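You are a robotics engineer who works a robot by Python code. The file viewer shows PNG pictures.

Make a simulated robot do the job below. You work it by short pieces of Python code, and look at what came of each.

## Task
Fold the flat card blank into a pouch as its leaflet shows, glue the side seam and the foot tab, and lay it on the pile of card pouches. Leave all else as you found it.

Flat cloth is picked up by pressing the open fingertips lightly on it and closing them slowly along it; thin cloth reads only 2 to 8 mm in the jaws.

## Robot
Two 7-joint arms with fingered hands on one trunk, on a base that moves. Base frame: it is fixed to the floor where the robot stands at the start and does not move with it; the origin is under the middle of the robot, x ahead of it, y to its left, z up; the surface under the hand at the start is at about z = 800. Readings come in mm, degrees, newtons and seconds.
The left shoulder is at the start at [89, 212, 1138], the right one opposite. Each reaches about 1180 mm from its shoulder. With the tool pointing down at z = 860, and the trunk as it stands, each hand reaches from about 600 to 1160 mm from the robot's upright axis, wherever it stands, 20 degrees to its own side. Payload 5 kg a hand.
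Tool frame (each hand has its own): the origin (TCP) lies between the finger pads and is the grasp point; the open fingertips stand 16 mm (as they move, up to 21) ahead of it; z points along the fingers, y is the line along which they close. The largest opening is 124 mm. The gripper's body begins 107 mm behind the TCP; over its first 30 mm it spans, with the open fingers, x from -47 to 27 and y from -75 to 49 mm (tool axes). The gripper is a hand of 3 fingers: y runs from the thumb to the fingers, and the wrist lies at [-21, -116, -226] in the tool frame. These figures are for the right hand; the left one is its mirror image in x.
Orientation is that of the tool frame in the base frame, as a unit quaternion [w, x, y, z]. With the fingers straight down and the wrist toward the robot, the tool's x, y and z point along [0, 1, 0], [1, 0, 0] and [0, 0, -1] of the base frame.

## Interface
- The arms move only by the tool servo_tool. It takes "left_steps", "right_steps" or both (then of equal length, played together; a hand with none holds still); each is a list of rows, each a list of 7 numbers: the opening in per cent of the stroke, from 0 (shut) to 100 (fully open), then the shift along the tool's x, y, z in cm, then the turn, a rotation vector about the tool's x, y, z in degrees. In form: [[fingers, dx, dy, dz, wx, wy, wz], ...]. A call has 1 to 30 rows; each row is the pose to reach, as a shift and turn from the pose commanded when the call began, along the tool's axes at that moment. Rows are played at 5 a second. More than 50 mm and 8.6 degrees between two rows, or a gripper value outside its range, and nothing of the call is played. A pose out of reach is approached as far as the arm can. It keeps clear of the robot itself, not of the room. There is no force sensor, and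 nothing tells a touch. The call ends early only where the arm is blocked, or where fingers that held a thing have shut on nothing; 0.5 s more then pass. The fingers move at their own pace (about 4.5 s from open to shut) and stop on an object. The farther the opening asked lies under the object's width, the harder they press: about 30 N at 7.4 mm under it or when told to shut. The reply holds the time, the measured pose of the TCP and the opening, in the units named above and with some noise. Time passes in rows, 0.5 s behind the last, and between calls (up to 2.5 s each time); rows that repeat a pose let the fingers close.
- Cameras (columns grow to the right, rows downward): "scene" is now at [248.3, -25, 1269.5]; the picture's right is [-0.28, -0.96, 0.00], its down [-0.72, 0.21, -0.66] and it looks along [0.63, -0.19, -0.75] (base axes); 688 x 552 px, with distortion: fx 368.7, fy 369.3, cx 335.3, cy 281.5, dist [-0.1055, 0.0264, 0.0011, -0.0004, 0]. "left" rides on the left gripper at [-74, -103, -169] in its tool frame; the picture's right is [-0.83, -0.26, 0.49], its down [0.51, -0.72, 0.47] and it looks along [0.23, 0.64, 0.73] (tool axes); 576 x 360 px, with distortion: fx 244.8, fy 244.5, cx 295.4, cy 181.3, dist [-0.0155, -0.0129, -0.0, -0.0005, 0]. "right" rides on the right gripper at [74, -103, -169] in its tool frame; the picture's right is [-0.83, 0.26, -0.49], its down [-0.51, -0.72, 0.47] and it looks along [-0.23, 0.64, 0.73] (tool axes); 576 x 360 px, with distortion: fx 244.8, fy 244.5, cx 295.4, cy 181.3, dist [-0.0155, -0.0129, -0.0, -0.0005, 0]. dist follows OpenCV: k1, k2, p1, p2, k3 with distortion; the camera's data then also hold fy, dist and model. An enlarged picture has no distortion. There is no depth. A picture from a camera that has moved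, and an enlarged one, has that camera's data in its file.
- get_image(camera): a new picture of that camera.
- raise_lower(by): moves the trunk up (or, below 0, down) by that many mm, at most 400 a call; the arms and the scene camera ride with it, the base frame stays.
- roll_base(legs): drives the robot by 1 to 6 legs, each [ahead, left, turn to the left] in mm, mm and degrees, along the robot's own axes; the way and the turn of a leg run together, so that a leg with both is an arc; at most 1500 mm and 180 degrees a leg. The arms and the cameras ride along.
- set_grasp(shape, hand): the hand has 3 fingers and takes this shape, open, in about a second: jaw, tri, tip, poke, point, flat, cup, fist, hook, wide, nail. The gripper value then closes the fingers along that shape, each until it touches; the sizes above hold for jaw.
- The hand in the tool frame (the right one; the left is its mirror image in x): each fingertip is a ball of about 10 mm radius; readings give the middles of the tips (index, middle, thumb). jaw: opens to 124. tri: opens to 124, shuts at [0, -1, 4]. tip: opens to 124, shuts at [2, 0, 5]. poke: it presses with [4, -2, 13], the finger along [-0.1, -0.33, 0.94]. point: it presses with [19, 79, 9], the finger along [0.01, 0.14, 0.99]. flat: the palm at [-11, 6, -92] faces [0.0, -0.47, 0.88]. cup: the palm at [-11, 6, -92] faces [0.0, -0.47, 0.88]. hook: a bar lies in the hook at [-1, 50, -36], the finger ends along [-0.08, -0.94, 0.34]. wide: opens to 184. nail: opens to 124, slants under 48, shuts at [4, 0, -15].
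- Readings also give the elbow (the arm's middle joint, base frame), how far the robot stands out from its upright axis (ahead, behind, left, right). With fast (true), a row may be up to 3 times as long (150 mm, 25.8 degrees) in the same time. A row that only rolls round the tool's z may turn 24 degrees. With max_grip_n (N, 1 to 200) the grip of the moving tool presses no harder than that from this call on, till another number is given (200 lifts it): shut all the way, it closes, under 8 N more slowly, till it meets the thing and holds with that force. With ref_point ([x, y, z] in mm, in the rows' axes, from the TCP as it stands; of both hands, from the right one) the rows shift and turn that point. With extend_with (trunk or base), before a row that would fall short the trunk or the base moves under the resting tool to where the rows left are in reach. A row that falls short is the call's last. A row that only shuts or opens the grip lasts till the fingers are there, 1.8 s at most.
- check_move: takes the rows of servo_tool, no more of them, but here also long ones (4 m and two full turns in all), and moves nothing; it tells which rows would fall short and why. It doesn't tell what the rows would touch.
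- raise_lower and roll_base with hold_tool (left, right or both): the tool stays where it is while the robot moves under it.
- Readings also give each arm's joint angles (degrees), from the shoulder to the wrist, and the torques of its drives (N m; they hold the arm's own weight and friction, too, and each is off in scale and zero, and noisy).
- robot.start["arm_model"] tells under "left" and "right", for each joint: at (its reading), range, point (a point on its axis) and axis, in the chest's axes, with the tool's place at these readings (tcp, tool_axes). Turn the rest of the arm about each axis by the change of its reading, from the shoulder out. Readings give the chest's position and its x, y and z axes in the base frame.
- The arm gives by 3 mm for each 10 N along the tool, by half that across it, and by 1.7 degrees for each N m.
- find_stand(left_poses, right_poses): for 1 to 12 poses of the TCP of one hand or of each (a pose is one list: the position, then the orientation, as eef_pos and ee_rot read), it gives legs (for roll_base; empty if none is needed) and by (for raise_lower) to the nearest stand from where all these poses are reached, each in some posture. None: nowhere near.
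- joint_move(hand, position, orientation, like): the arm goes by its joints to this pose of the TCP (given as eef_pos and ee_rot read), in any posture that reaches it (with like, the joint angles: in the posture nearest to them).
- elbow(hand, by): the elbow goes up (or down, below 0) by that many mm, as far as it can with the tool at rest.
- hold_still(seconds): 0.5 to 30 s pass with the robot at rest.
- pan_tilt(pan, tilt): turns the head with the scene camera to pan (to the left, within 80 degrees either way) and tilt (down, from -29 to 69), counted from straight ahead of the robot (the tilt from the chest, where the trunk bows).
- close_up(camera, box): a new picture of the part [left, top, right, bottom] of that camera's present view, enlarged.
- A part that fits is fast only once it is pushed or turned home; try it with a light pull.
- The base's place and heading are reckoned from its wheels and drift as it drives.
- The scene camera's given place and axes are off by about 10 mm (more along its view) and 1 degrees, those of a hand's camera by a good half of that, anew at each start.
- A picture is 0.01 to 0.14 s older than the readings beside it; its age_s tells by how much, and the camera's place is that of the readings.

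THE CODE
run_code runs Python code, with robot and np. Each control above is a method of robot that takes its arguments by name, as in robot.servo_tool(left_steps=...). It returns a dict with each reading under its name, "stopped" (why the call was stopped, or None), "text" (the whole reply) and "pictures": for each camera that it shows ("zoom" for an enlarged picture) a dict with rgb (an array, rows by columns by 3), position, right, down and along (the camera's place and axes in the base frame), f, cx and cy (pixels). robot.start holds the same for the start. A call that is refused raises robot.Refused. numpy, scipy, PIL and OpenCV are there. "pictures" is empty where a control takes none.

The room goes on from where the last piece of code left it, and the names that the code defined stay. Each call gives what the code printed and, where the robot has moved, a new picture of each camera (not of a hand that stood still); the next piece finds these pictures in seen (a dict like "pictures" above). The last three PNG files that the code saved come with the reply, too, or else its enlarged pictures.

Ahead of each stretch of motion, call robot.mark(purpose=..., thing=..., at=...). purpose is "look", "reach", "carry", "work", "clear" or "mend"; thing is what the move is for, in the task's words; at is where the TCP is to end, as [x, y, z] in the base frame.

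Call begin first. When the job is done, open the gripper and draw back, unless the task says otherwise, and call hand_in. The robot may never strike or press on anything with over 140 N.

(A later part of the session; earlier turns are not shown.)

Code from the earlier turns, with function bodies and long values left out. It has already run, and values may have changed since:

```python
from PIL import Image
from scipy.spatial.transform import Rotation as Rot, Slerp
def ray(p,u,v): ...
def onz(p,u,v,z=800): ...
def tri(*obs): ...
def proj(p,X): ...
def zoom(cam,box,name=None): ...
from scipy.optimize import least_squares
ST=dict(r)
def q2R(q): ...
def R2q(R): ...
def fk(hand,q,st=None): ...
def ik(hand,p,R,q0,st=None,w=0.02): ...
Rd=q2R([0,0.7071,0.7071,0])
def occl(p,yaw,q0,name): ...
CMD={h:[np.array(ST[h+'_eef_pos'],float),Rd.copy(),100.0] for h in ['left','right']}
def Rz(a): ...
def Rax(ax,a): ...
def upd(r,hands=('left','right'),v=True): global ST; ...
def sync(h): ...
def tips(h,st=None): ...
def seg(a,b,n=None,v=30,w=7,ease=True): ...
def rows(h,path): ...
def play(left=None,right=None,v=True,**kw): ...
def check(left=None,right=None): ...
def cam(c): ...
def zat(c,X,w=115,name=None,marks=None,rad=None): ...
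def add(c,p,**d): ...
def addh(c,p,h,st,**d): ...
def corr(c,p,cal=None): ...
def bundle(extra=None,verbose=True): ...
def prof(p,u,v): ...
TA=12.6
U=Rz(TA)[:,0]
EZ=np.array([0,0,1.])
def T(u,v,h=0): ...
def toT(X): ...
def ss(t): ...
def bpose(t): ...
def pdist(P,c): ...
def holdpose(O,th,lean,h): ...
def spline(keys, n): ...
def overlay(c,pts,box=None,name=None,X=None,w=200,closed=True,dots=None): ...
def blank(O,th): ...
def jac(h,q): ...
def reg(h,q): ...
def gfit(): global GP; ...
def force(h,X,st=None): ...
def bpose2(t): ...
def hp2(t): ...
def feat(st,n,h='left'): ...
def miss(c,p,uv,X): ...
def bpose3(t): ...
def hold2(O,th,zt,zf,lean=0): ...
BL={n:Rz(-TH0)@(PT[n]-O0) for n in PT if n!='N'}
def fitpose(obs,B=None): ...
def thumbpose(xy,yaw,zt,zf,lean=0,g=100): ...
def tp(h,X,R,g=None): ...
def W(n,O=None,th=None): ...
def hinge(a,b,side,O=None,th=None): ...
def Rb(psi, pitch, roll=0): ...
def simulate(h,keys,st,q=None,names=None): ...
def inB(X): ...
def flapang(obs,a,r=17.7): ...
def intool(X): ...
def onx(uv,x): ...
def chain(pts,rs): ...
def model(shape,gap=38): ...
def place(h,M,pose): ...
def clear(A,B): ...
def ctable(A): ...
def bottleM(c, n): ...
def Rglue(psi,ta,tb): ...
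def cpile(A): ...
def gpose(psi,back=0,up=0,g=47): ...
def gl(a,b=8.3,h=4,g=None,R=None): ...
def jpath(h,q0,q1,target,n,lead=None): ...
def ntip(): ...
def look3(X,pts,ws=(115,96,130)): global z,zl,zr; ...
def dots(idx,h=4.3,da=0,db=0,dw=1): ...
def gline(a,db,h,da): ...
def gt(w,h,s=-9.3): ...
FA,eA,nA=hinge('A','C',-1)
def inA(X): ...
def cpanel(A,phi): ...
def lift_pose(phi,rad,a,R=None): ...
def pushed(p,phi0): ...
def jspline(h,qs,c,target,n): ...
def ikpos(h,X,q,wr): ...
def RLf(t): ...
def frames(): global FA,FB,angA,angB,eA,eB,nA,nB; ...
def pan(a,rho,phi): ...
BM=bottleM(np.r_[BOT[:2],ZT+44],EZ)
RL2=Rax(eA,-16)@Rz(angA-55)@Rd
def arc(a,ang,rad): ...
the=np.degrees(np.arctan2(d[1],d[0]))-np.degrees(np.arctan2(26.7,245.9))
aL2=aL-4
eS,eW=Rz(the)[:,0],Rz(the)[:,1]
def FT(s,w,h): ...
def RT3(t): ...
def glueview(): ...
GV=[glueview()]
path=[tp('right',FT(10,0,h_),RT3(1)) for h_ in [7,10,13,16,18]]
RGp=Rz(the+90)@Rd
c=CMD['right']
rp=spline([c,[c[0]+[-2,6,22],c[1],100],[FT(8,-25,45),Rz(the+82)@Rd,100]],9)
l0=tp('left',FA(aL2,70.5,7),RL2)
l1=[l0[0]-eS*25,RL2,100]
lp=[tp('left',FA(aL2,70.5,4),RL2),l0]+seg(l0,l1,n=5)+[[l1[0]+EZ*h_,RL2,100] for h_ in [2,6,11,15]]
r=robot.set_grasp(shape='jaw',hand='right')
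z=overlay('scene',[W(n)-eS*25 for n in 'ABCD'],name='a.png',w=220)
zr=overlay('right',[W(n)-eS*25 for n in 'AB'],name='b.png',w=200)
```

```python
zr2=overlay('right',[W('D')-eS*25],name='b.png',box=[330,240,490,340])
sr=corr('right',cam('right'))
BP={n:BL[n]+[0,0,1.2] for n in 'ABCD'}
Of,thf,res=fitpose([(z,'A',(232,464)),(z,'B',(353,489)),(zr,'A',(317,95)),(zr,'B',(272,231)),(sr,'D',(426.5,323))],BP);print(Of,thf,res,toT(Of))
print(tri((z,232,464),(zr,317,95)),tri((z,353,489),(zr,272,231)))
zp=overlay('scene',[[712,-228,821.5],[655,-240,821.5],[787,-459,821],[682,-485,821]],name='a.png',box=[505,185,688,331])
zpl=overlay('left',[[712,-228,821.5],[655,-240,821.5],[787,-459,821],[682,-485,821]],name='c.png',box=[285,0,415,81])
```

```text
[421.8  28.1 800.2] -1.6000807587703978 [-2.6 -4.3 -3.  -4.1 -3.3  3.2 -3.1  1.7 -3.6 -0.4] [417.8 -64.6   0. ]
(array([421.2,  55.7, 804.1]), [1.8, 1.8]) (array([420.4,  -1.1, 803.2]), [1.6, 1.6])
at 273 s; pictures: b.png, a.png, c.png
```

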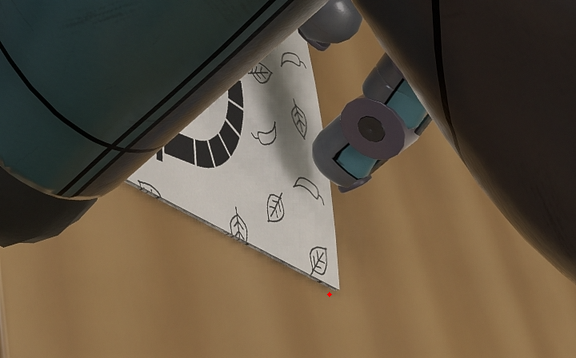

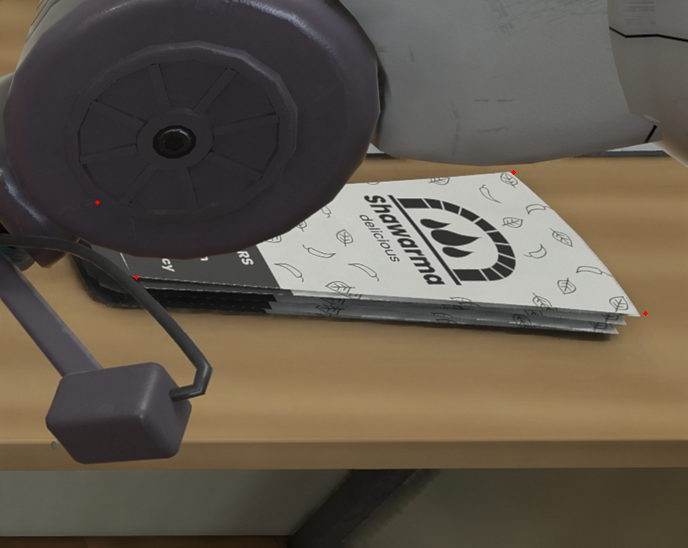

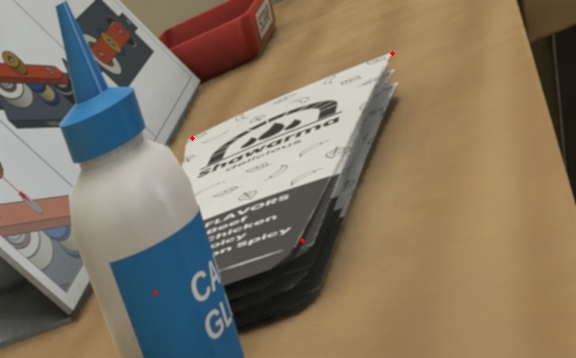

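```python
Oe,the=Of+[0,-0.7,0],thf;frames();eS,eW=Rz(the)[:,0],Rz(the)[:,1]
RGp=Rz(the+91)@Rd
G=FT(31,1,3.5)
c=CMD['right'];rp=spline([c,[G+[0,0,26],RGp,76],[G,RGp,66]],9)
c=CMD['left'];LREST=[np.array([600,200,935.]),Rz(-30)@Rd,100];lp=spline([c,[c[0]+[-3,20,35],c[1],100],LREST],9)
simulate('right',[CMD['right'],rp[-1]],ST);simulate('left',[c,LREST],ST)
tx=robot.check_move(right_steps=rows('right',rp),left_steps=rows('left',lp))['text'];print(tx);assert 'every row' in tx
robot.mark(purpose='reach',thing='card pouch',at=G.round().tolist())
r=play(left=lp,right=rp)
print((tips('right')-FT(0,0,0))@Rz(the))
z=overlay('scene',[W(n) for n in 'ABCD'],name='a.png',w=220)
zr=overlay('right',[W(n) for n in 'AB'],name='b.png',box=[150,140,420,310])
```

```text
0 [-35.6 146.   50.7 122.5 102.4 -21.8 -16.4] 0.0 elb [ 387.2 -455.6 1262.1] wr [ 473.   -88.4 1029.5]
0 [ 143.2   62.2 -110.4  120.2   76.5  -50.6   34.1] 0.0 elb [ 234.6  619.5 1210.5] wr [ 510.4  276.3 1160.5]
every row is in reach
left fingertips at the last pose, as now bent (base frame): [[657.0, 145.0, 935.0], [599.0, 217.0, 1004.0], [620.0, 162.0, 967.0]]
right fingertips at the last pose, as now bent (base frame): [[445.0, 96.0, 799.0], [470.0, 97.0, 799.0], [453.0, -46.0, 802.0]]
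t 277.8 stopped None
left [599.1, 199.4, 934.4] err [-0.9 -0.6 -0.6] [-0.3  0.1  0. ] gap 0.0 q [145.2, 61.8, -112.5, 120.2, 76.9, -49.7, 34.6] elb [235.3, 619.0, 1215.1]
   tips [[-19.0, 76.9, 0.7], [14.2, -9.3, -69.0], [-22.9, 36.8, -32.2]] tau [27.84, -8.57, 17.94, -2.09, -0.39, 1.19, 0.43]
right [452.8, 26.9, 804.1] err [-0.1 -0.7  0.1] [-0.1  0.3 -0.1] gap 86.3 q [-42.2, 141.9, 59.0, 122.6, 97.0, -29.0, -13.9] elb [383.2, -483.3, 1215.3]
   tips [[8.2, 53.3, 4.9], [-15.0, 51.5, 4.5], [0.0, -53.4, 4.1]] tau [41.21, 2.76, 14.77, 1.12, 0.45, 1.11, 0.26]
[[ 21.9  53.5  -1.4]
 [ 45.1  52.   -1.1]
 [ 31.8 -53.1  -0.4]]
at 278 s; pictures: scene, right, left, a.png, b.png
```

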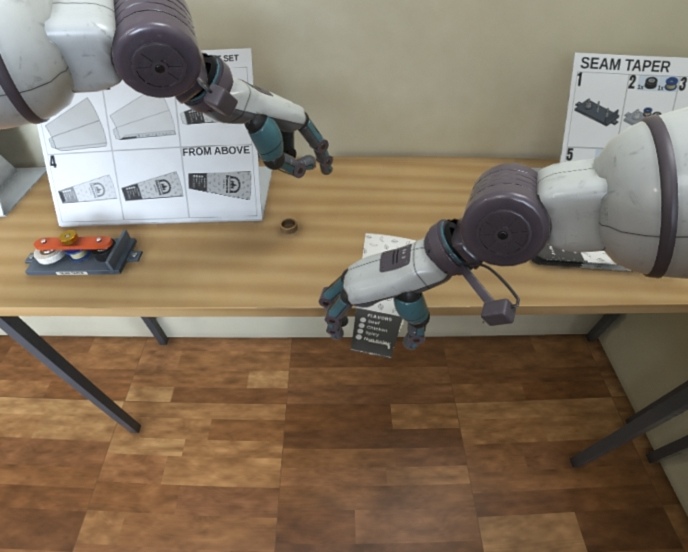

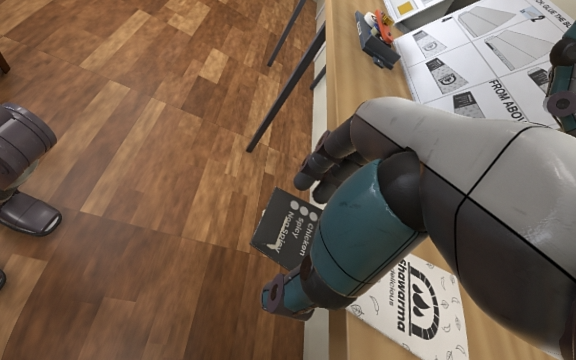

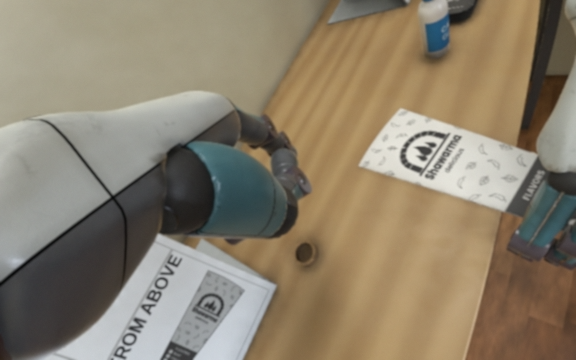

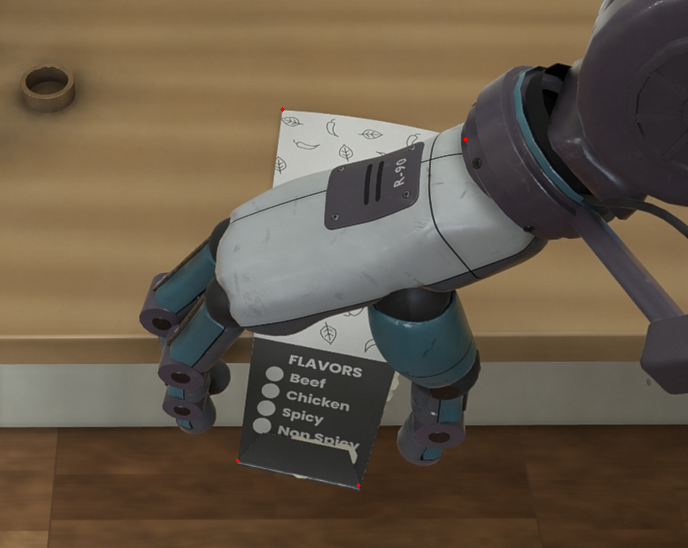

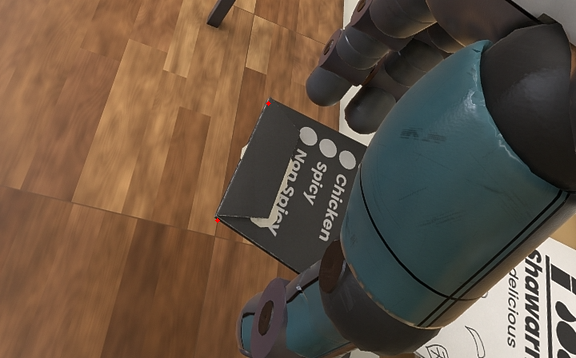

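```python
c=CMD['right']
r=play(right=[[c[0],c[1],0]]*2,max_grip_n=7)
print((tips('right')-FT(0,0,0))@Rz(the))
robot.mark(purpose='carry',thing='card pouch',at=[690,-265,834])
if r['right_finger_gap']>45:
    r=play(right=[[c[0]+EZ*h_,c[1],0] for h_ in [3,8,14,18]])
z=overlay('scene',[W(n)+EZ*18 for n in 'ABCD'],name='a.png',w=220)
zr=overlay('right',[W(n)+EZ*18 for n in 'ABD'],name='b.png',box=[200,160,520,360])
zl=overlay('left',[W(n)+EZ*18 for n in 'CD'],name='c.png',box=[330,80,576,234])
```

```text
t 280.1 stopped None
right [453.0, 26.8, 804.1] err [ 0.1 -0.8  0.1] [-0.1  0.3 -0.1] gap 43.9 q [-42.1, 141.8, 59.0, 122.6, 97.0, -29.0, -13.9] elb [383.2, -483.3, 1215.3]
   tips [[8.2, 26.9, 3.8], [-15.6, 32.3, 3.7], [1.4, -32.5, 3.8]] tau [41.09, 3.59, 14.93, 0.86, 0.65, 1.04, 0.23]
[[ 22.5  27.   -0.2]
 [ 46.2  32.8  -0.3]
 [ 30.3 -32.3  -0.1]]
at 280 s; pictures: scene, right, a.png, b.png, c.png
```

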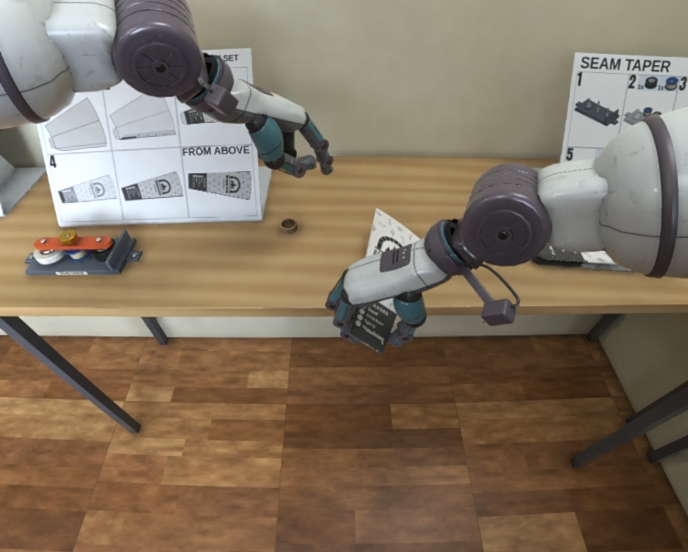

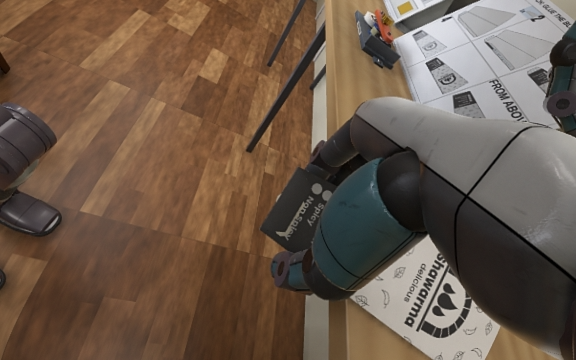

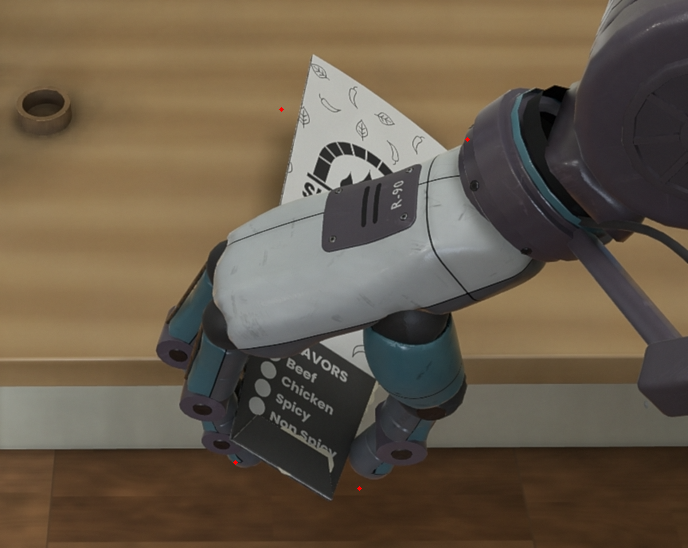

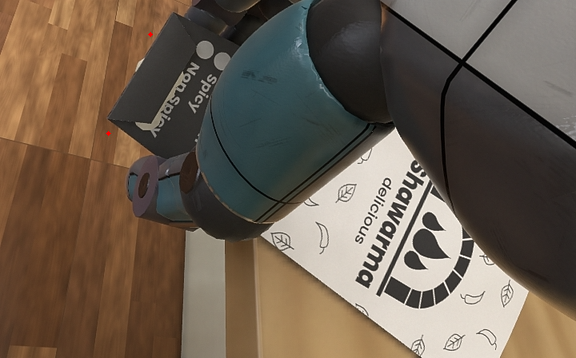

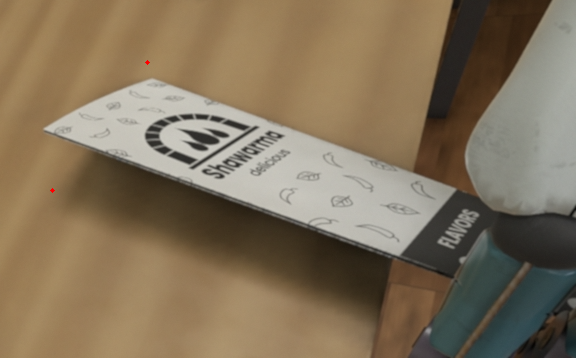

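```python
def fit6(obs,x0=None):
    def f(x):
        R=Rot.from_euler('ZYX',x[3:],degrees=True).as_matrix();return np.concatenate([proj(p,x[:3]+R@(BL[n]*[1,1,0]))-uv for p,n,uv in obs])
    s=least_squares(f,x0 if x0 is not None else [420,28,810,0,0,20]);return s.x,Rot.from_euler('ZYX',s.x[3:],degrees=True).as_matrix(),s.fun
x,Rp,res=fit6([(z,'A',(231,440)),(z,'B',(331,499)),(z,'C',(313,54)),(zr,'A',(173,11)),(zr,'B',(107,119)),(zl,'C',(44,130)),(zl,'D',(154,78))]);print(x,res)
print((tips('right')-x[:3])@Rp,[x[:3]+Rp@(BL[n]*[1,1,0]) for n in 'ABCD'])
rr=robot.get_image(camera='scene');print(rr['text'])
z=overlay('scene',[],X=FT(30,0,10),name='a.png',w=130)
zr=overlay('right',[],name='b.png',box=[230,130,400,310])
zl=overlay('left',[],name='c.png',box=[330,120,576,274])
```

```text
[421.9  34.4 822.1  -5.   -2.5  31.8] [-1.  -2.3  0.5 -1.7 -0.3  0.2 -2.4  1.3 -2.1 -0.8 -0.5 -0.7  0.1  0.4]
[[ 20.4   6.2 -30.6]
 [ 43.7  11.7 -35.3]
 [ 31.7 -44.   -0. ]] [array([423.2,  58.6, 837.2]), array([420.5,  10.2, 807.1]), array([669.3,  59.7, 862.1]), array([663.1, -34.1, 804. ])]
taken
at 280 s; pictures: a.png, b.png, c.png
```

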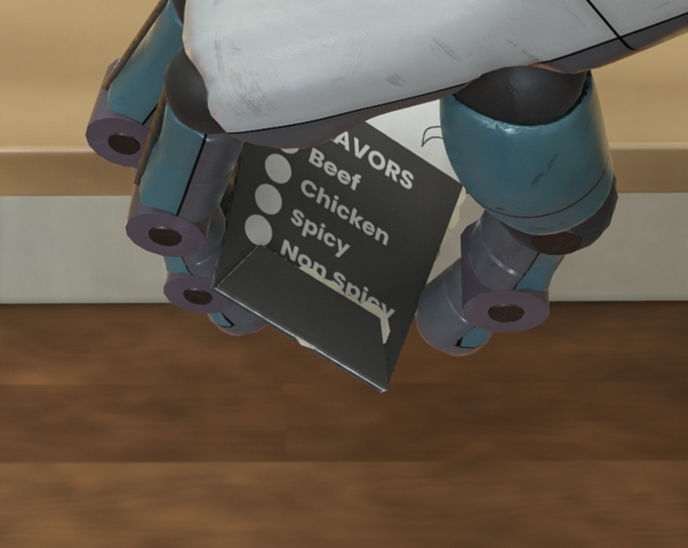

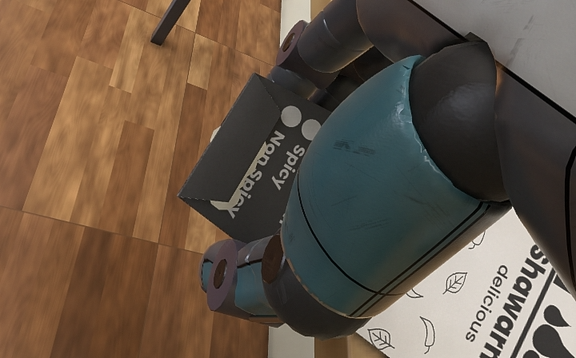

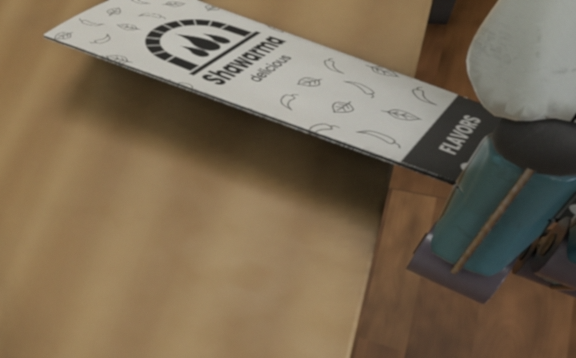

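```python
c=CMD['right'];STp=dict(ST)
Pg=q2R(ST['right_ee_rot']).T@(x[:3]-ST['right_eef_pos']);Rg=q2R(ST['right_ee_rot']).T@Rp
def held(pose=None):
    p,R=(np.array(ST['right_eef_pos']),q2R(ST['right_ee_rot'])) if pose is None else pose[:2]
    return np.array([p+R@(Pg+Rg@(BL[n]*[1,1,0])) for n in 'ABCD'])
robot.mark(purpose='carry',thing='card pouch',at=[685,-265,836])
r=play(right=seg(c,[c[0]+EZ*20+U*12,c[1],0],n=5))
print((tips('right')-np.array(ST['right_eef_pos']))@Rz(the))
z=overlay('scene',held(),name='a.png',w=220)
zr=overlay('right',held(),name='b.png',box=[200,160,520,360])
zl=overlay('left',held(),name='c.png',box=[330,80,576,234])
```

```text
t 281.6 stopped None
right [463.4, 28.6, 825.4] err [-1.2 -1.6  1.4] [-0.1  0.3 -0.1] gap 9.4 q [-41.2, 141.7, 60.8, 121.4, 101.1, -31.0, -16.6] elb [378.7, -483.4, 1221.7]
   tips [[9.2, 10.4, 5.2], [-15.4, 15.0, 5.2], [0.2, -17.6, 3.7]] tau [41.06, 4.07, 14.94, 0.69, 0.54, 1.07, 0.33]
[[ -9.4  10.2  -5.2]
 [ 15.1  15.2  -5.3]
 [  0.1 -17.6  -3.7]]
at 282 s; pictures: scene, right, a.png, b.png, c.png
```

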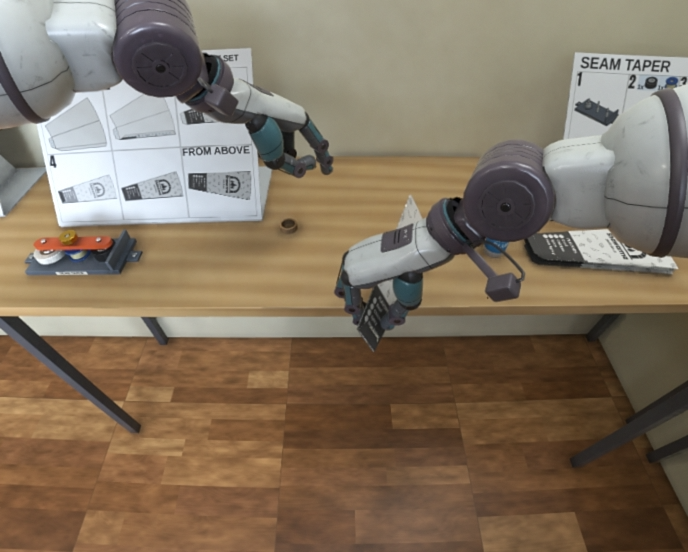

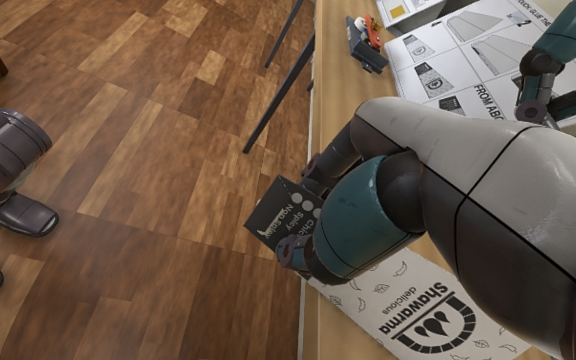

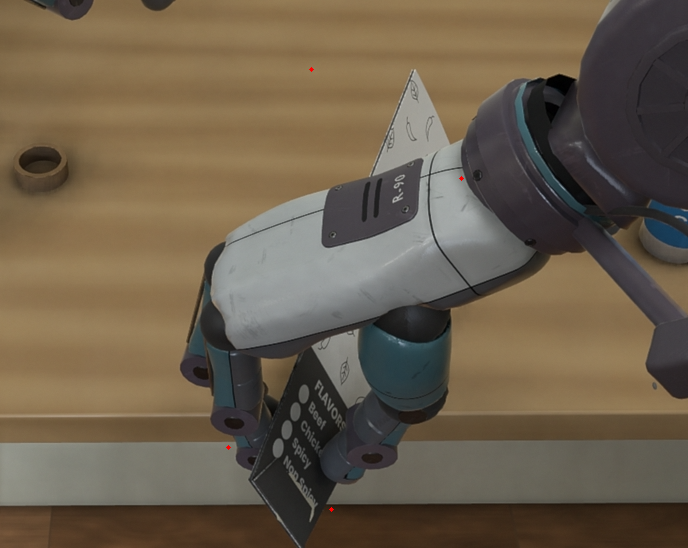

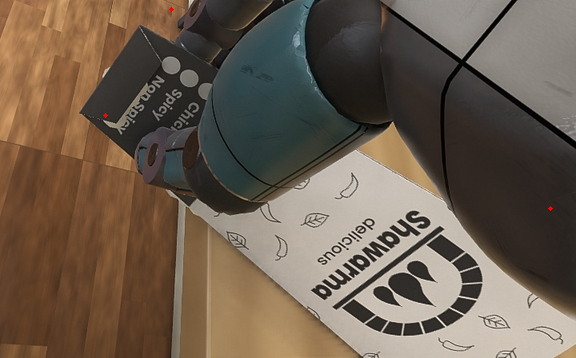

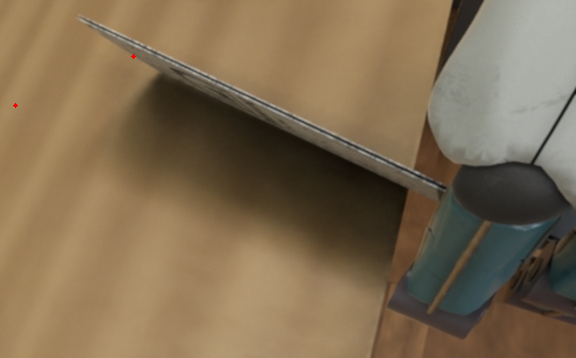

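```python
r=robot.hold_still(seconds=0.5);upd(r,['right'])
z=overlay('scene',[],X=FT(100,0,30),name='a.png',w=220)
zr=overlay('right',[],name='b.png',box=[200,140,552,360])
zl=overlay('left',[],name='c.png',box=[330,60,576,214])
```

```text
t 282.1 stopped None
right [463.1, 28.7, 825.2] err [-1.5 -1.5  1.2] [-0.1  0.3 -0.1] gap 4.1 q [-41.2, 141.7, 60.8, 121.4, 101.1, -31.0, -16.6] elb [378.7, -483.4, 1221.7]
   tips [[9.1, 5.1, 5.5], [-16.0, 8.8, 4.9], [-0.1, -20.2, 4.5]] tau [41.3, 4.04, 15.09, 0.71, 0.5, 0.97, 0.34]
at 282 s; pictures: scene, right, a.png, b.png, c.png
```

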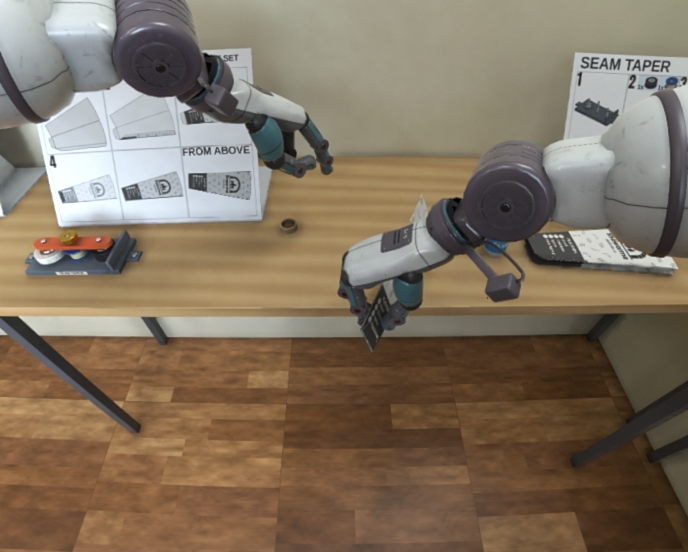

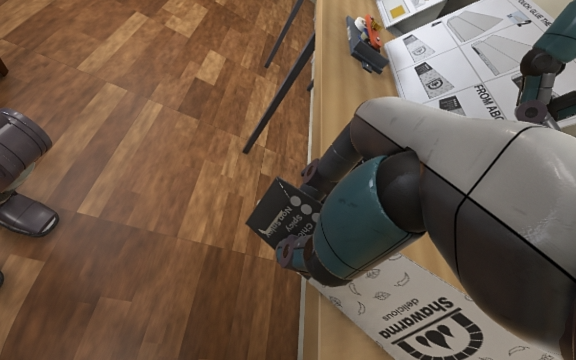

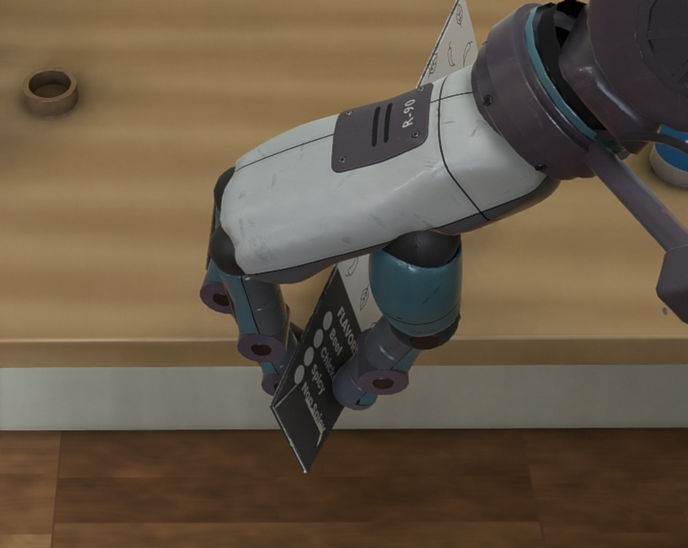

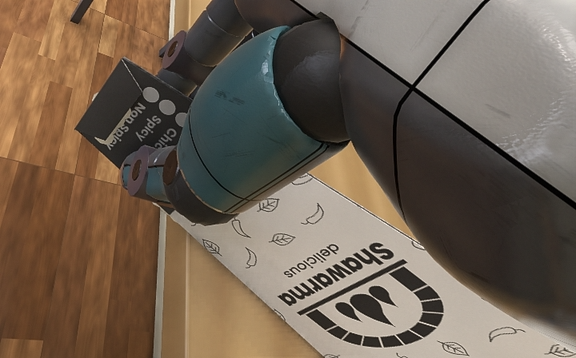

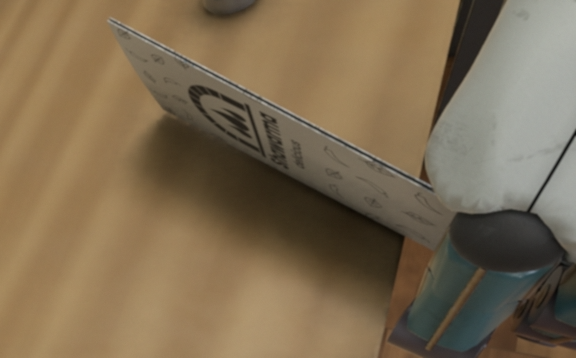

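```python
x,Rp,res=fit6([(z,'A',(271,406)),(z,'B',(305,472)),(zr,'A',(123,58)),(zr,'B',(75,129)),(zl,'C',(109,19)),(zl,'D',(164,110))],[430,28,830,-10,0,70]);print(x,res)
print((tips('right')-x[:3])@Rp,[x[:3]+Rp@(BL[n]*[1,1,0]) for n in 'ABCD'])
Pg=q2R(ST['right_ee_rot']).T@(x[:3]-ST['right_eef_pos']);Rg=q2R(ST['right_ee_rot']).T@Rp
c=CMD['right']
robot.mark(purpose='carry',thing='card pouch',at=[665,-270,846])
r=play(right=[c,c]+seg(c,[c[0]+EZ*25+U*35,c[1],0],n=5),max_grip_n=14)
z=overlay('scene',held(),name='a.png',w=240)
zr=overlay('right',held(),name='b.png',box=[200,140,552,360])
zl=overlay('left',held(),name='c.png',box=[300,30,576,203])
```

```text
[424.7  34.6 825.3 -15.5  -7.8  73.3] [ 0.4  0.  -0.  -0.6 -1.3  0.6  0.9 -1.1 -0.3  0.4  0.5 -0.5]
[[ 27.4  -6.9  -9.5]
 [ 50.6  -6.6 -19.9]
 [ 42.8 -14.3  11.3]] [array([423.2,  43.5, 852.4]), array([426.2,  25.7, 798.2]), array([656.7, -13.3, 911.1]), array([661.6, -47.5, 806.1])]
t 283.9 stopped None
right [499.7, 35.9, 849.0] err [ 1.  -1.9  0. ] [-0.1  0.3 -0.1] gap 0.2 q [-41.5, 142.7, 64.4, 116.5, 107.9, -34.7, -22.4] elb [383.8, -473.7, 1225.7]
   tips [[8.6, 2.1, 3.5], [-16.1, 6.7, 2.9], [-0.2, -13.8, 2.7]] tau [43.67, 2.38, 15.7, 0.04, 0.62, 1.0, 0.33]
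at 284 s; pictures: scene, right, a.png, b.png, c.png
```

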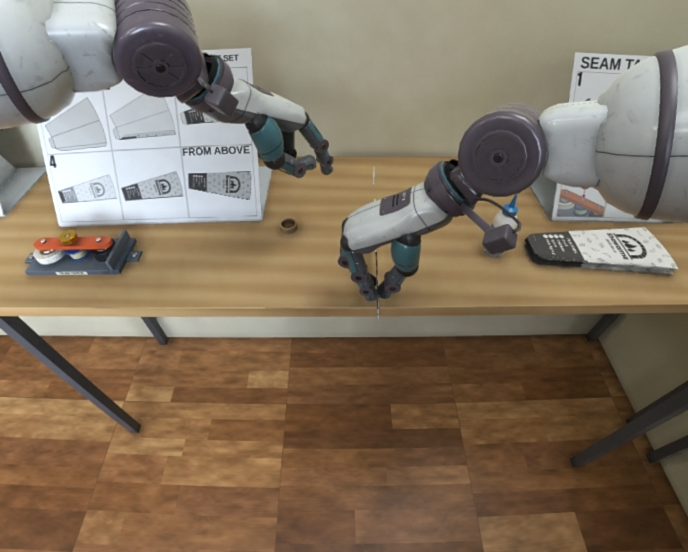

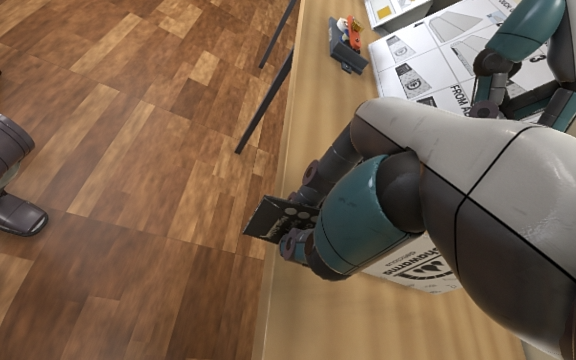

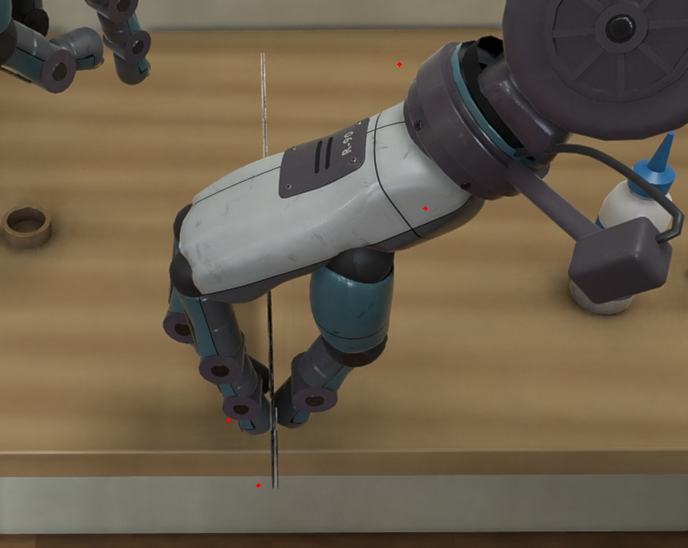

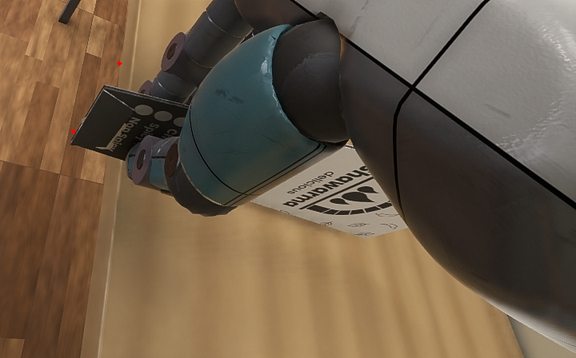

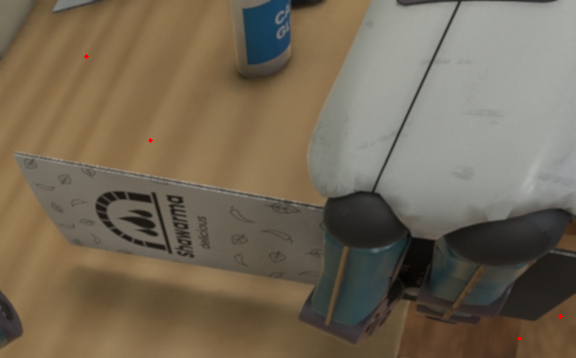

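```python
x,Rp,res=fit6([(z,'A',(274,408)),(z,'B',(275,487)),(z,'C',(263,53)),(zr,'A',(104,85)),(zr,'B',(70,145)),(zr,'D',(365,237)),(zl,'C',(15,153)),(zl,'D',(71,244))],[460,28,850,10,-8,90]);print(x,res)
print((tips('right')-x[:3])@Rp,[x[:3]+Rp@(BL[n]*[1,1,0]) for n in 'ABCD'])
Pg=q2R(ST['right_ee_rot']).T@(x[:3]-ST['right_eef_pos']);Rg=q2R(ST['right_ee_rot']).T@Rp
zp=overlay('scene',[[712,-228,821.5],[655,-240,821.5],[787,-459,821],[682,-485,821]],name='a.png',box=[515,190,688,328])
```

```text
[459.4  25.4 858.7  10.1  -4.6  84.6] [ 1.8 10.8  2.3 -6.8  1.3 -3.5  2.7  0.   0.7 -4.3 -5.   2.  -4.   0.8  1.4  0.2]
[[ 32.2 -15.1  -8.4]
 [ 57.3 -16.7  -8.5]
 [ 38.  -16.4   8.8]] [array([456.6,  27.7, 887.1]), array([462.3,  23.2, 830.4]), array([695.4,  72.6, 933.4]), array([705.5,  63.7, 823.7])]
at 284 s; pictures: a.png
```

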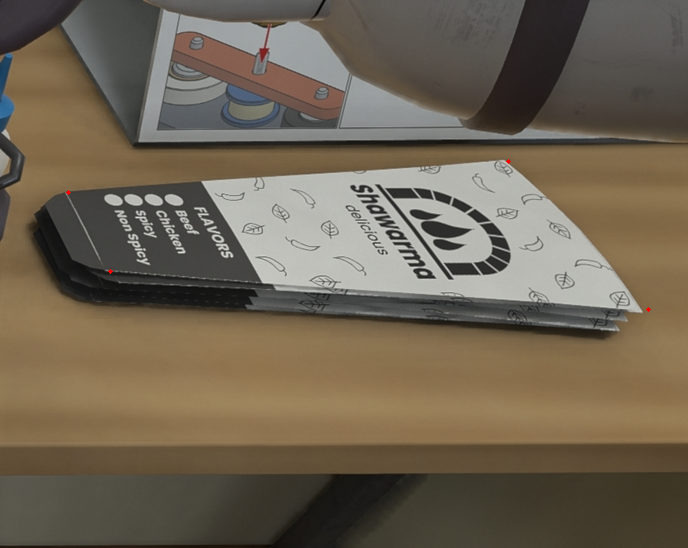

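```python
Bp=onz(zp,109,272,821.5);Dp=onz(zp,642,313,821.5);Ap=onz(zp,69,193,821.5);Cp=onz(zp,507,160,821.5);print(Ap,Bp,Cp,Dp,np.linalg.norm(Dp-Bp))
eP=(Dp-Bp)/np.linalg.norm(Dp-Bp);nP=np.cross(EZ,eP);angP=np.degrees(np.arctan2(eP[1],eP[0]))
def FP(a,b,h): return Bp+a*eP+b*nP+h*EZ
def inP(X): return (np.array(X)-Bp)@np.array([eP,nP,EZ]).T
def edgepose(Bx,ang,inc,tilt=0,g=0):
    Rw=Rz(ang)@Rax([0,1,0],-tilt)@Rax([1,0,0],inc)@Rz(6.2);O=np.array(Bx)-Rw@(BL['B']*[1,1,0])
    R=Rw@Rg.T;return [O-R@Pg,R,g]
c=CMD['right']
keys=[c,edgepose(T(485,-40,42),TA-50,85),edgepose(T(512,-70,50),TA-84,85),edgepose(T(512,-250,55),TA-84,82),edgepose(T(528,-355,55),TA-88,76),edgepose(FP(-2,5,22),angP,66)]
path=spline(keys,None);print(len(path))
GRID=np.array([[s_,w_*(28.6+s_*0.109),0,1] for s_ in np.linspace(0,246,25) for w_ in np.linspace(-1,1,9)]);PM=np.c_[GRID[:,:3]@Rg.T+Pg,GRID[:,3]]
q=np.array(ST['right_joint angles']);LM=place('left',model('point'),CMD['left'])
def cleaf(A):
    t=toT(A[:,:3]);d=(707+0.57*t[:,2]-t[:,0])*0.87;return (np.hypot(np.maximum(d,0),np.maximum(t[:,1]+448,0))-A[:,3]).min()
for p in path:
    q,e=ik('right',p[0],p[1],q);H=place('right',model('jaw',0),p);Q=place('right',PM,p)
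    print(toT(p[0]),q,round(e,1),'bot',round(clear(H,BM)),round(clear(Q,BM)),'pile',round(cpile(Q)),'left',round(clear(np.vstack([H,Q]),LM)),'leaf',round(cleaf(np.vstack([H,Q]))))
check(right=path)
```

```text
[ 711.2 -228.2  821.5] [ 654.4 -239.5  821.5] [ 786.6 -458.   821.5] [ 677.8 -480.6  821.5] 242.22850487424
29
[496.3 -70.3  49.7] [-40.2 143.2  62.9 117.2 104.8 -32.8 -17. ] 0.0 bot 174 190 pile 262 left 72 leaf 349
[497.8 -68.7  50.7] [-38.6 143.7  61.2 118.1 100.9 -30.8 -10. ] 0.0 bot 180 182 pile 253 left 80 leaf 338
[499.5 -67.2  51.8] [-37.  144.3  59.6 119.1  95.7 -29.2  -1.3] 0.0 bot 186 173 pile 241 left 89 leaf 326
[501.4 -66.   53.1] [-36.1 144.7  58.7 120.2  88.9 -28.6   9. ] 0.0 bot 193 160 pile 227 left 87 leaf 312
[503.3 -65.1  54.4] [-36.1 144.6  59.1 121.3  81.2 -29.8  20.1] 0.0 bot 200 146 pile 211 left 85 leaf 297
[505.4 -64.6  55.9] [-37.  144.3  60.5 122.5  73.8 -32.6  30.8] 0.0 bot 208 128 pile 194 left 83 leaf 282
[507.7 -64.4  57.3] [-38.2 144.   62.1 123.6  67.5 -36.3  40.5] 0.0 bot 217 110 pile 176 left 83 leaf 266
[510.  -64.6  58.8] [-39.3 143.9  63.8 124.6  62.3 -40.6  49.5] 0.0 bot 221 90 pile 158 left 83 leaf 252
[512.4 -65.   60.4] [-40.2 144.2  65.2 125.6  58.2 -45.2  57.7] 0.0 bot 218 70 pile 140 left 83 leaf 239
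[515.  -65.6  62. ] [-41.  144.8  66.3 126.3  55.2 -50.1  65.4] 0.0 bot 213 52 pile 124 left 81 leaf 229
[517.  -68.5  63.6] [-41.4 145.4  67.2 126.9  53.3 -54.9  72.3] 0.0 bot 207 34 pile 109 left 81 leaf 220
[518.5 -74.6  65.3] [-41.6 145.8  67.8 127.5  52.1 -59.6  78.6] 0.0 bot 199 21 pile 92 left 85 leaf 213
[519.6 -83.4  66.9] [-41.9 146.   68.3 127.9  51.6 -64.3  84.4] 0.0 bot 187 23 pile 76 left 93 leaf 210
[520.7 -94.3  68.3] [-42.4 146.   69.1 128.2  51.6 -69.1  89.6] 0.0 bot 172 40 pile 68 left 104 leaf 211
[ 522.1 -106.6   69.6] [-42.6 146.   69.6 128.3  51.9 -73.5  94.6] 0.0 bot 156 62 pile 70 left 108 leaf 215
[ 523.1 -125.4   70.7] [-42.2 143.8  69.2 128.3  52.6 -72.6  92.9] 0.0 bot 139 65 pile 63 left 118 leaf 205
[ 522.9 -155.    71.9] [-41.5 140.1  68.4 128.6  53.2 -70.8  89.6] 0.0 bot 112 68 pile 55 left 141 leaf 191
[ 522.3 -190.8   72.9] [-40.7 135.7  67.4 128.6  54.  -68.7  85.5] 0.0 bot 83 72 pile 53 left 170 leaf 180
[ 521.9 -228.5   73.7] [-39.9 131.2  66.4 128.3  55.  -66.4  80.8] 0.0 bot 54 77 pile 50 left 203 leaf 174
[ 522.2 -264.1   74.2] [-39.1 127.2  65.5 127.4  56.3 -64.3  75.9] 0.0 bot 35 80 pile 48 left 236 leaf 174
[ 523.6 -294.8   74.3] [-38.5 124.3  64.8 126.   58.1 -62.8  71.6] 0.0 bot 31 82 pile 45 left 263 leaf 174
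[ 524.5 -326.9   74.2] [-37.7 121.9  64.2 124.   61.  -62.2  67.2] 0.0 bot 42 84 pile 45 left 290 leaf 177
[ 526.2 -357.7   74.1] [-37.2 119.9  63.8 121.7  63.7 -61.8  62.9] 0.0 bot 54 83 pile 44 left 317 leaf 170
[ 530.6 -381.1   73.8] [-36.9 119.1  63.5 119.3  66.1 -61.8  59.6] 0.0 bot 66 84 pile 42 left 335 leaf 158
[ 539.  -393.4   73.4] [-36.9 119.7  63.4 116.7  68.2 -62.1  57.7] 0.0 bot 70 80 pile 38 left 337 leaf 146
[ 552.  -400.    71.5] [-37.2 122.1  63.5 112.8  71.8 -63.9  57.3] 0.0 bot 70 70 pile 35 left 328 leaf 131
[ 567.9 -406.1   67.8] [-37.8 124.6  63.6 108.4  74.9 -65.2  56.6] 0.0 bot 71 61 pile 29 left 319 leaf 113
[ 584.2 -411.1   63.6] [-38.7 127.2  63.8 104.   77.7 -66.4  55.8] 0.0 bot 73 55 pile 23 left 312 leaf 94
[ 599.1 -414.8   59.9] [-39.5 129.5  64.  100.   80.  -67.5  55. ] 0.0 bot 77 52 pile 20 left 308 leaf 78
every row is in reach
right fingertips at the last pose, as now bent (base frame): [[677.0, -267.0, 855.0], [680.0, -292.0, 855.0], [662.0, -274.0, 861.0]]
at 284 s; pictures: scene
```

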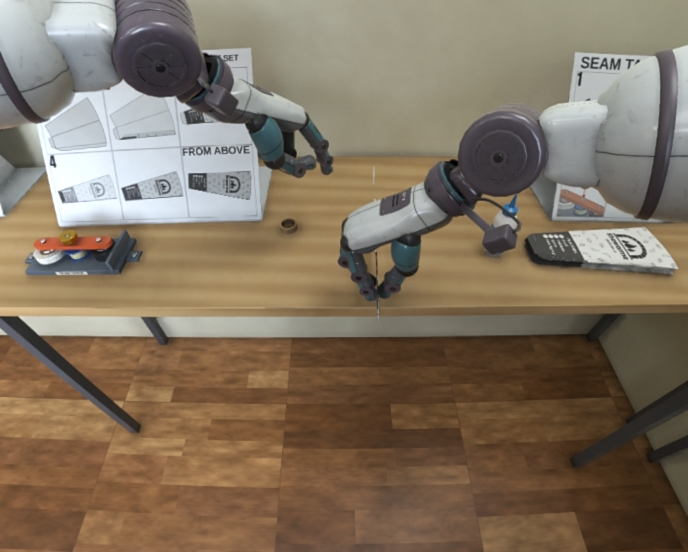

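```python
robot.mark(purpose='carry',thing='card pouch',at=edgepose(FP(-2,5,1),angP,66)[0].round().tolist())
upd(robot.pan_tilt(pan=-14,tilt=46),v=False)
r=play(right=path)
PC=[Ap,Bp,Cp,Dp]
z=overlay('scene',list(held())+PC,name='a.png',w=220)
zr=overlay('right',list(held())+PC,name='b.png',box=[180,130,548,360])
zl=overlay('left',list(held())+PC,name='c.png',w=200)
```

```text
t 291.5 stopped None
right [674.6, -274.1, 859.1] err [-0.6  0.  -1. ] [-0.   0.1 -0. ] gap 0.4 q [-39.4, 129.5, 63.6, 100.1, 80.1, -67.4, 55.0] elb [313.2, -557.8, 1215.8]
   tips [[8.4, 1.9, 4.9], [-14.9, 6.6, 4.6], [-0.2, -13.8, 2.7]] tau [45.56, 7.77, 16.53, -0.85, -0.62, 0.46, 0.24]
at 291 s; pictures: scene, right, a.png, b.png, c.png
```

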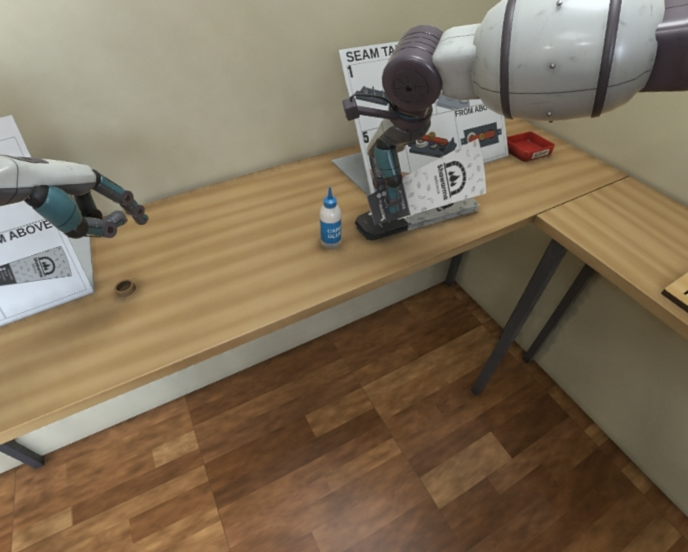

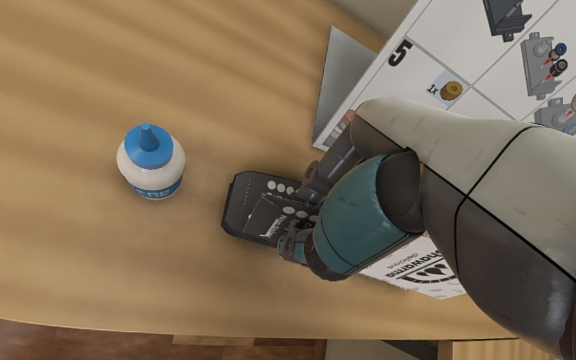

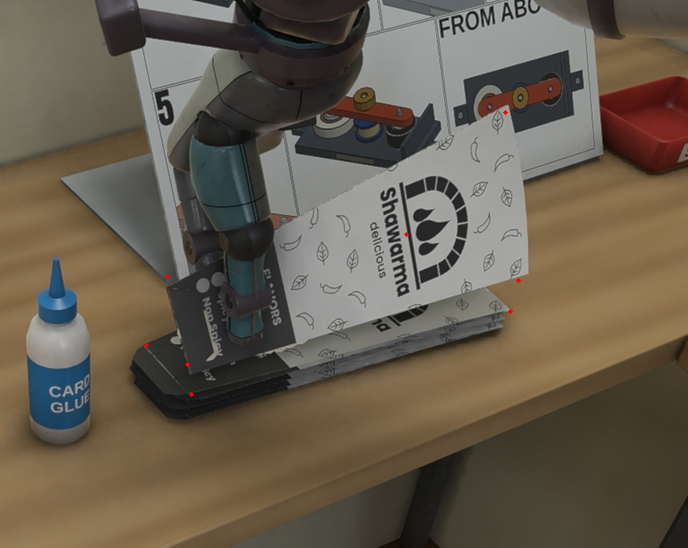

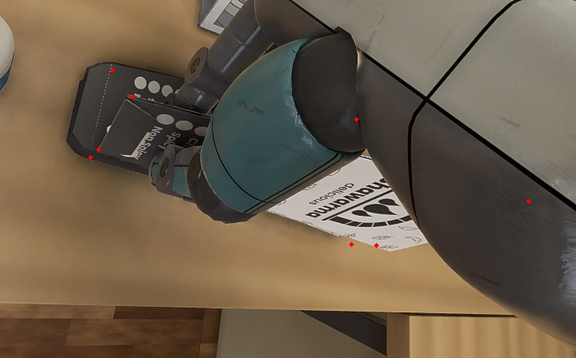

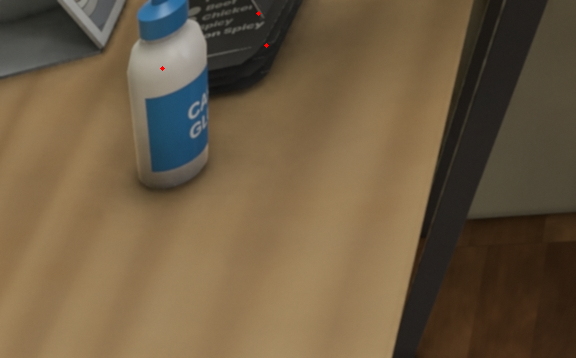

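```python
hh=held();x0=np.r_[(hh[0]+hh[1])/2,Rot.from_matrix(q2R(ST['right_ee_rot'])@Rg).as_euler('ZYX',degrees=True)]
x,Rp,res=fit6([(z,'A',(166,287)),(z,'B',(190,374)),(z,'C',(508,107)),(z,'D',(528,274)),(zr,'A',(126,96)),(zr,'B',(101,151)),(zr,'D',(392,253))],x0);print(x,res)
print(inP([x[:3]+Rp@(BL[n]*[1,1,0]) for n in 'ABCD']),inP(hh),inP(tips('right')))
print('B',inP(tri((z,190,374),(zr,101,151))[0]),'D',inP(tri((z,528,274),(zr,392,253))[0]),'pileA',inP(tri((z,147,346),(zr,112,63))[0]))
print((tips('right')-x[:3])@Rp)
```

```text
[ 671.1 -234.6  859.   -83.2   -9.7   65.4] [-0.2  1.1  0.7 -0.5 -0.5 -2.6  1.2 -1.2  1.2  0.9 -0.8 -1.1 -4.6  1. ]
[[ -8.   28.9  63.1]
 [  1.5   5.3  12. ]
 [230.1  45.4 128.3]
 [247.5  -0.2  29.2]] [[ -8.5  27.6  72.8]
 [ -2.1   4.4  21. ]
 [233.1  49.2 121.4]
 [244.5   4.3  21.1]] [[28.6 18.3 31.7]
 [52.3 19.  32.3]
 [34.2  3.  39.4]]
B [ 1.6  5.1 11.9] D [249.    1.1  29.3] pileA [-4.7 63.4 -5.6]
[[ 30.4  -9.9  -5. ]
 [ 53.9 -12.9  -6.6]
 [ 36.9 -10.2  11.8]]
at 291 s; pictures: none, as the robot has not moved
```

```python
Pg=q2R(ST['right_ee_rot']).T@(x[:3]-ST['right_eef_pos']);Rg=q2R(ST['right_ee_rot']).T@Rp
PL=edgepose(FP(-3,5.5,0),angP,65)
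r=play(right=seg(CMD['right'],PL,n=5));print(inP(tips('right')),force('right',tips('right')[2]))
z=overlay('scene',list(held())+PC,name='a.png',w=170)
zr=overlay('right',list(held())+PC,name='b.png',box=[180,130,548,360])
```

```text
t 293.0 stopped None
right [675.6, -271.9, 844.8] err [ 0.1 -1.   0.3] [ 0.  -0.1  0. ] gap 0.5 q [-41.3, 128.7, 64.2, 98.9, 82.8, -63.8, 52.0] elb [312.6, -566.5, 1205.7]
   tips [[8.4, 1.9, 4.9], [-14.9, 6.6, 4.6], [-0.2, -13.8, 2.7]] tau [44.89, 8.19, 16.28, -0.76, -0.47, 0.4, 0.19]
[[26.1 19.3 18. ]
 [49.8 20.5 16.9]
 [32.6  4.2 25.4]] (array([ 0.2,  0.4, -0.5]), [1.84, -0.93, -0.46, 0.07, -0.05, -0.08, -0.01], [1.56, -0.68, -0.54, 0.2, -0.0, 0.02, 0.01])
at 293 s; pictures: scene, right, a.png, b.png
```

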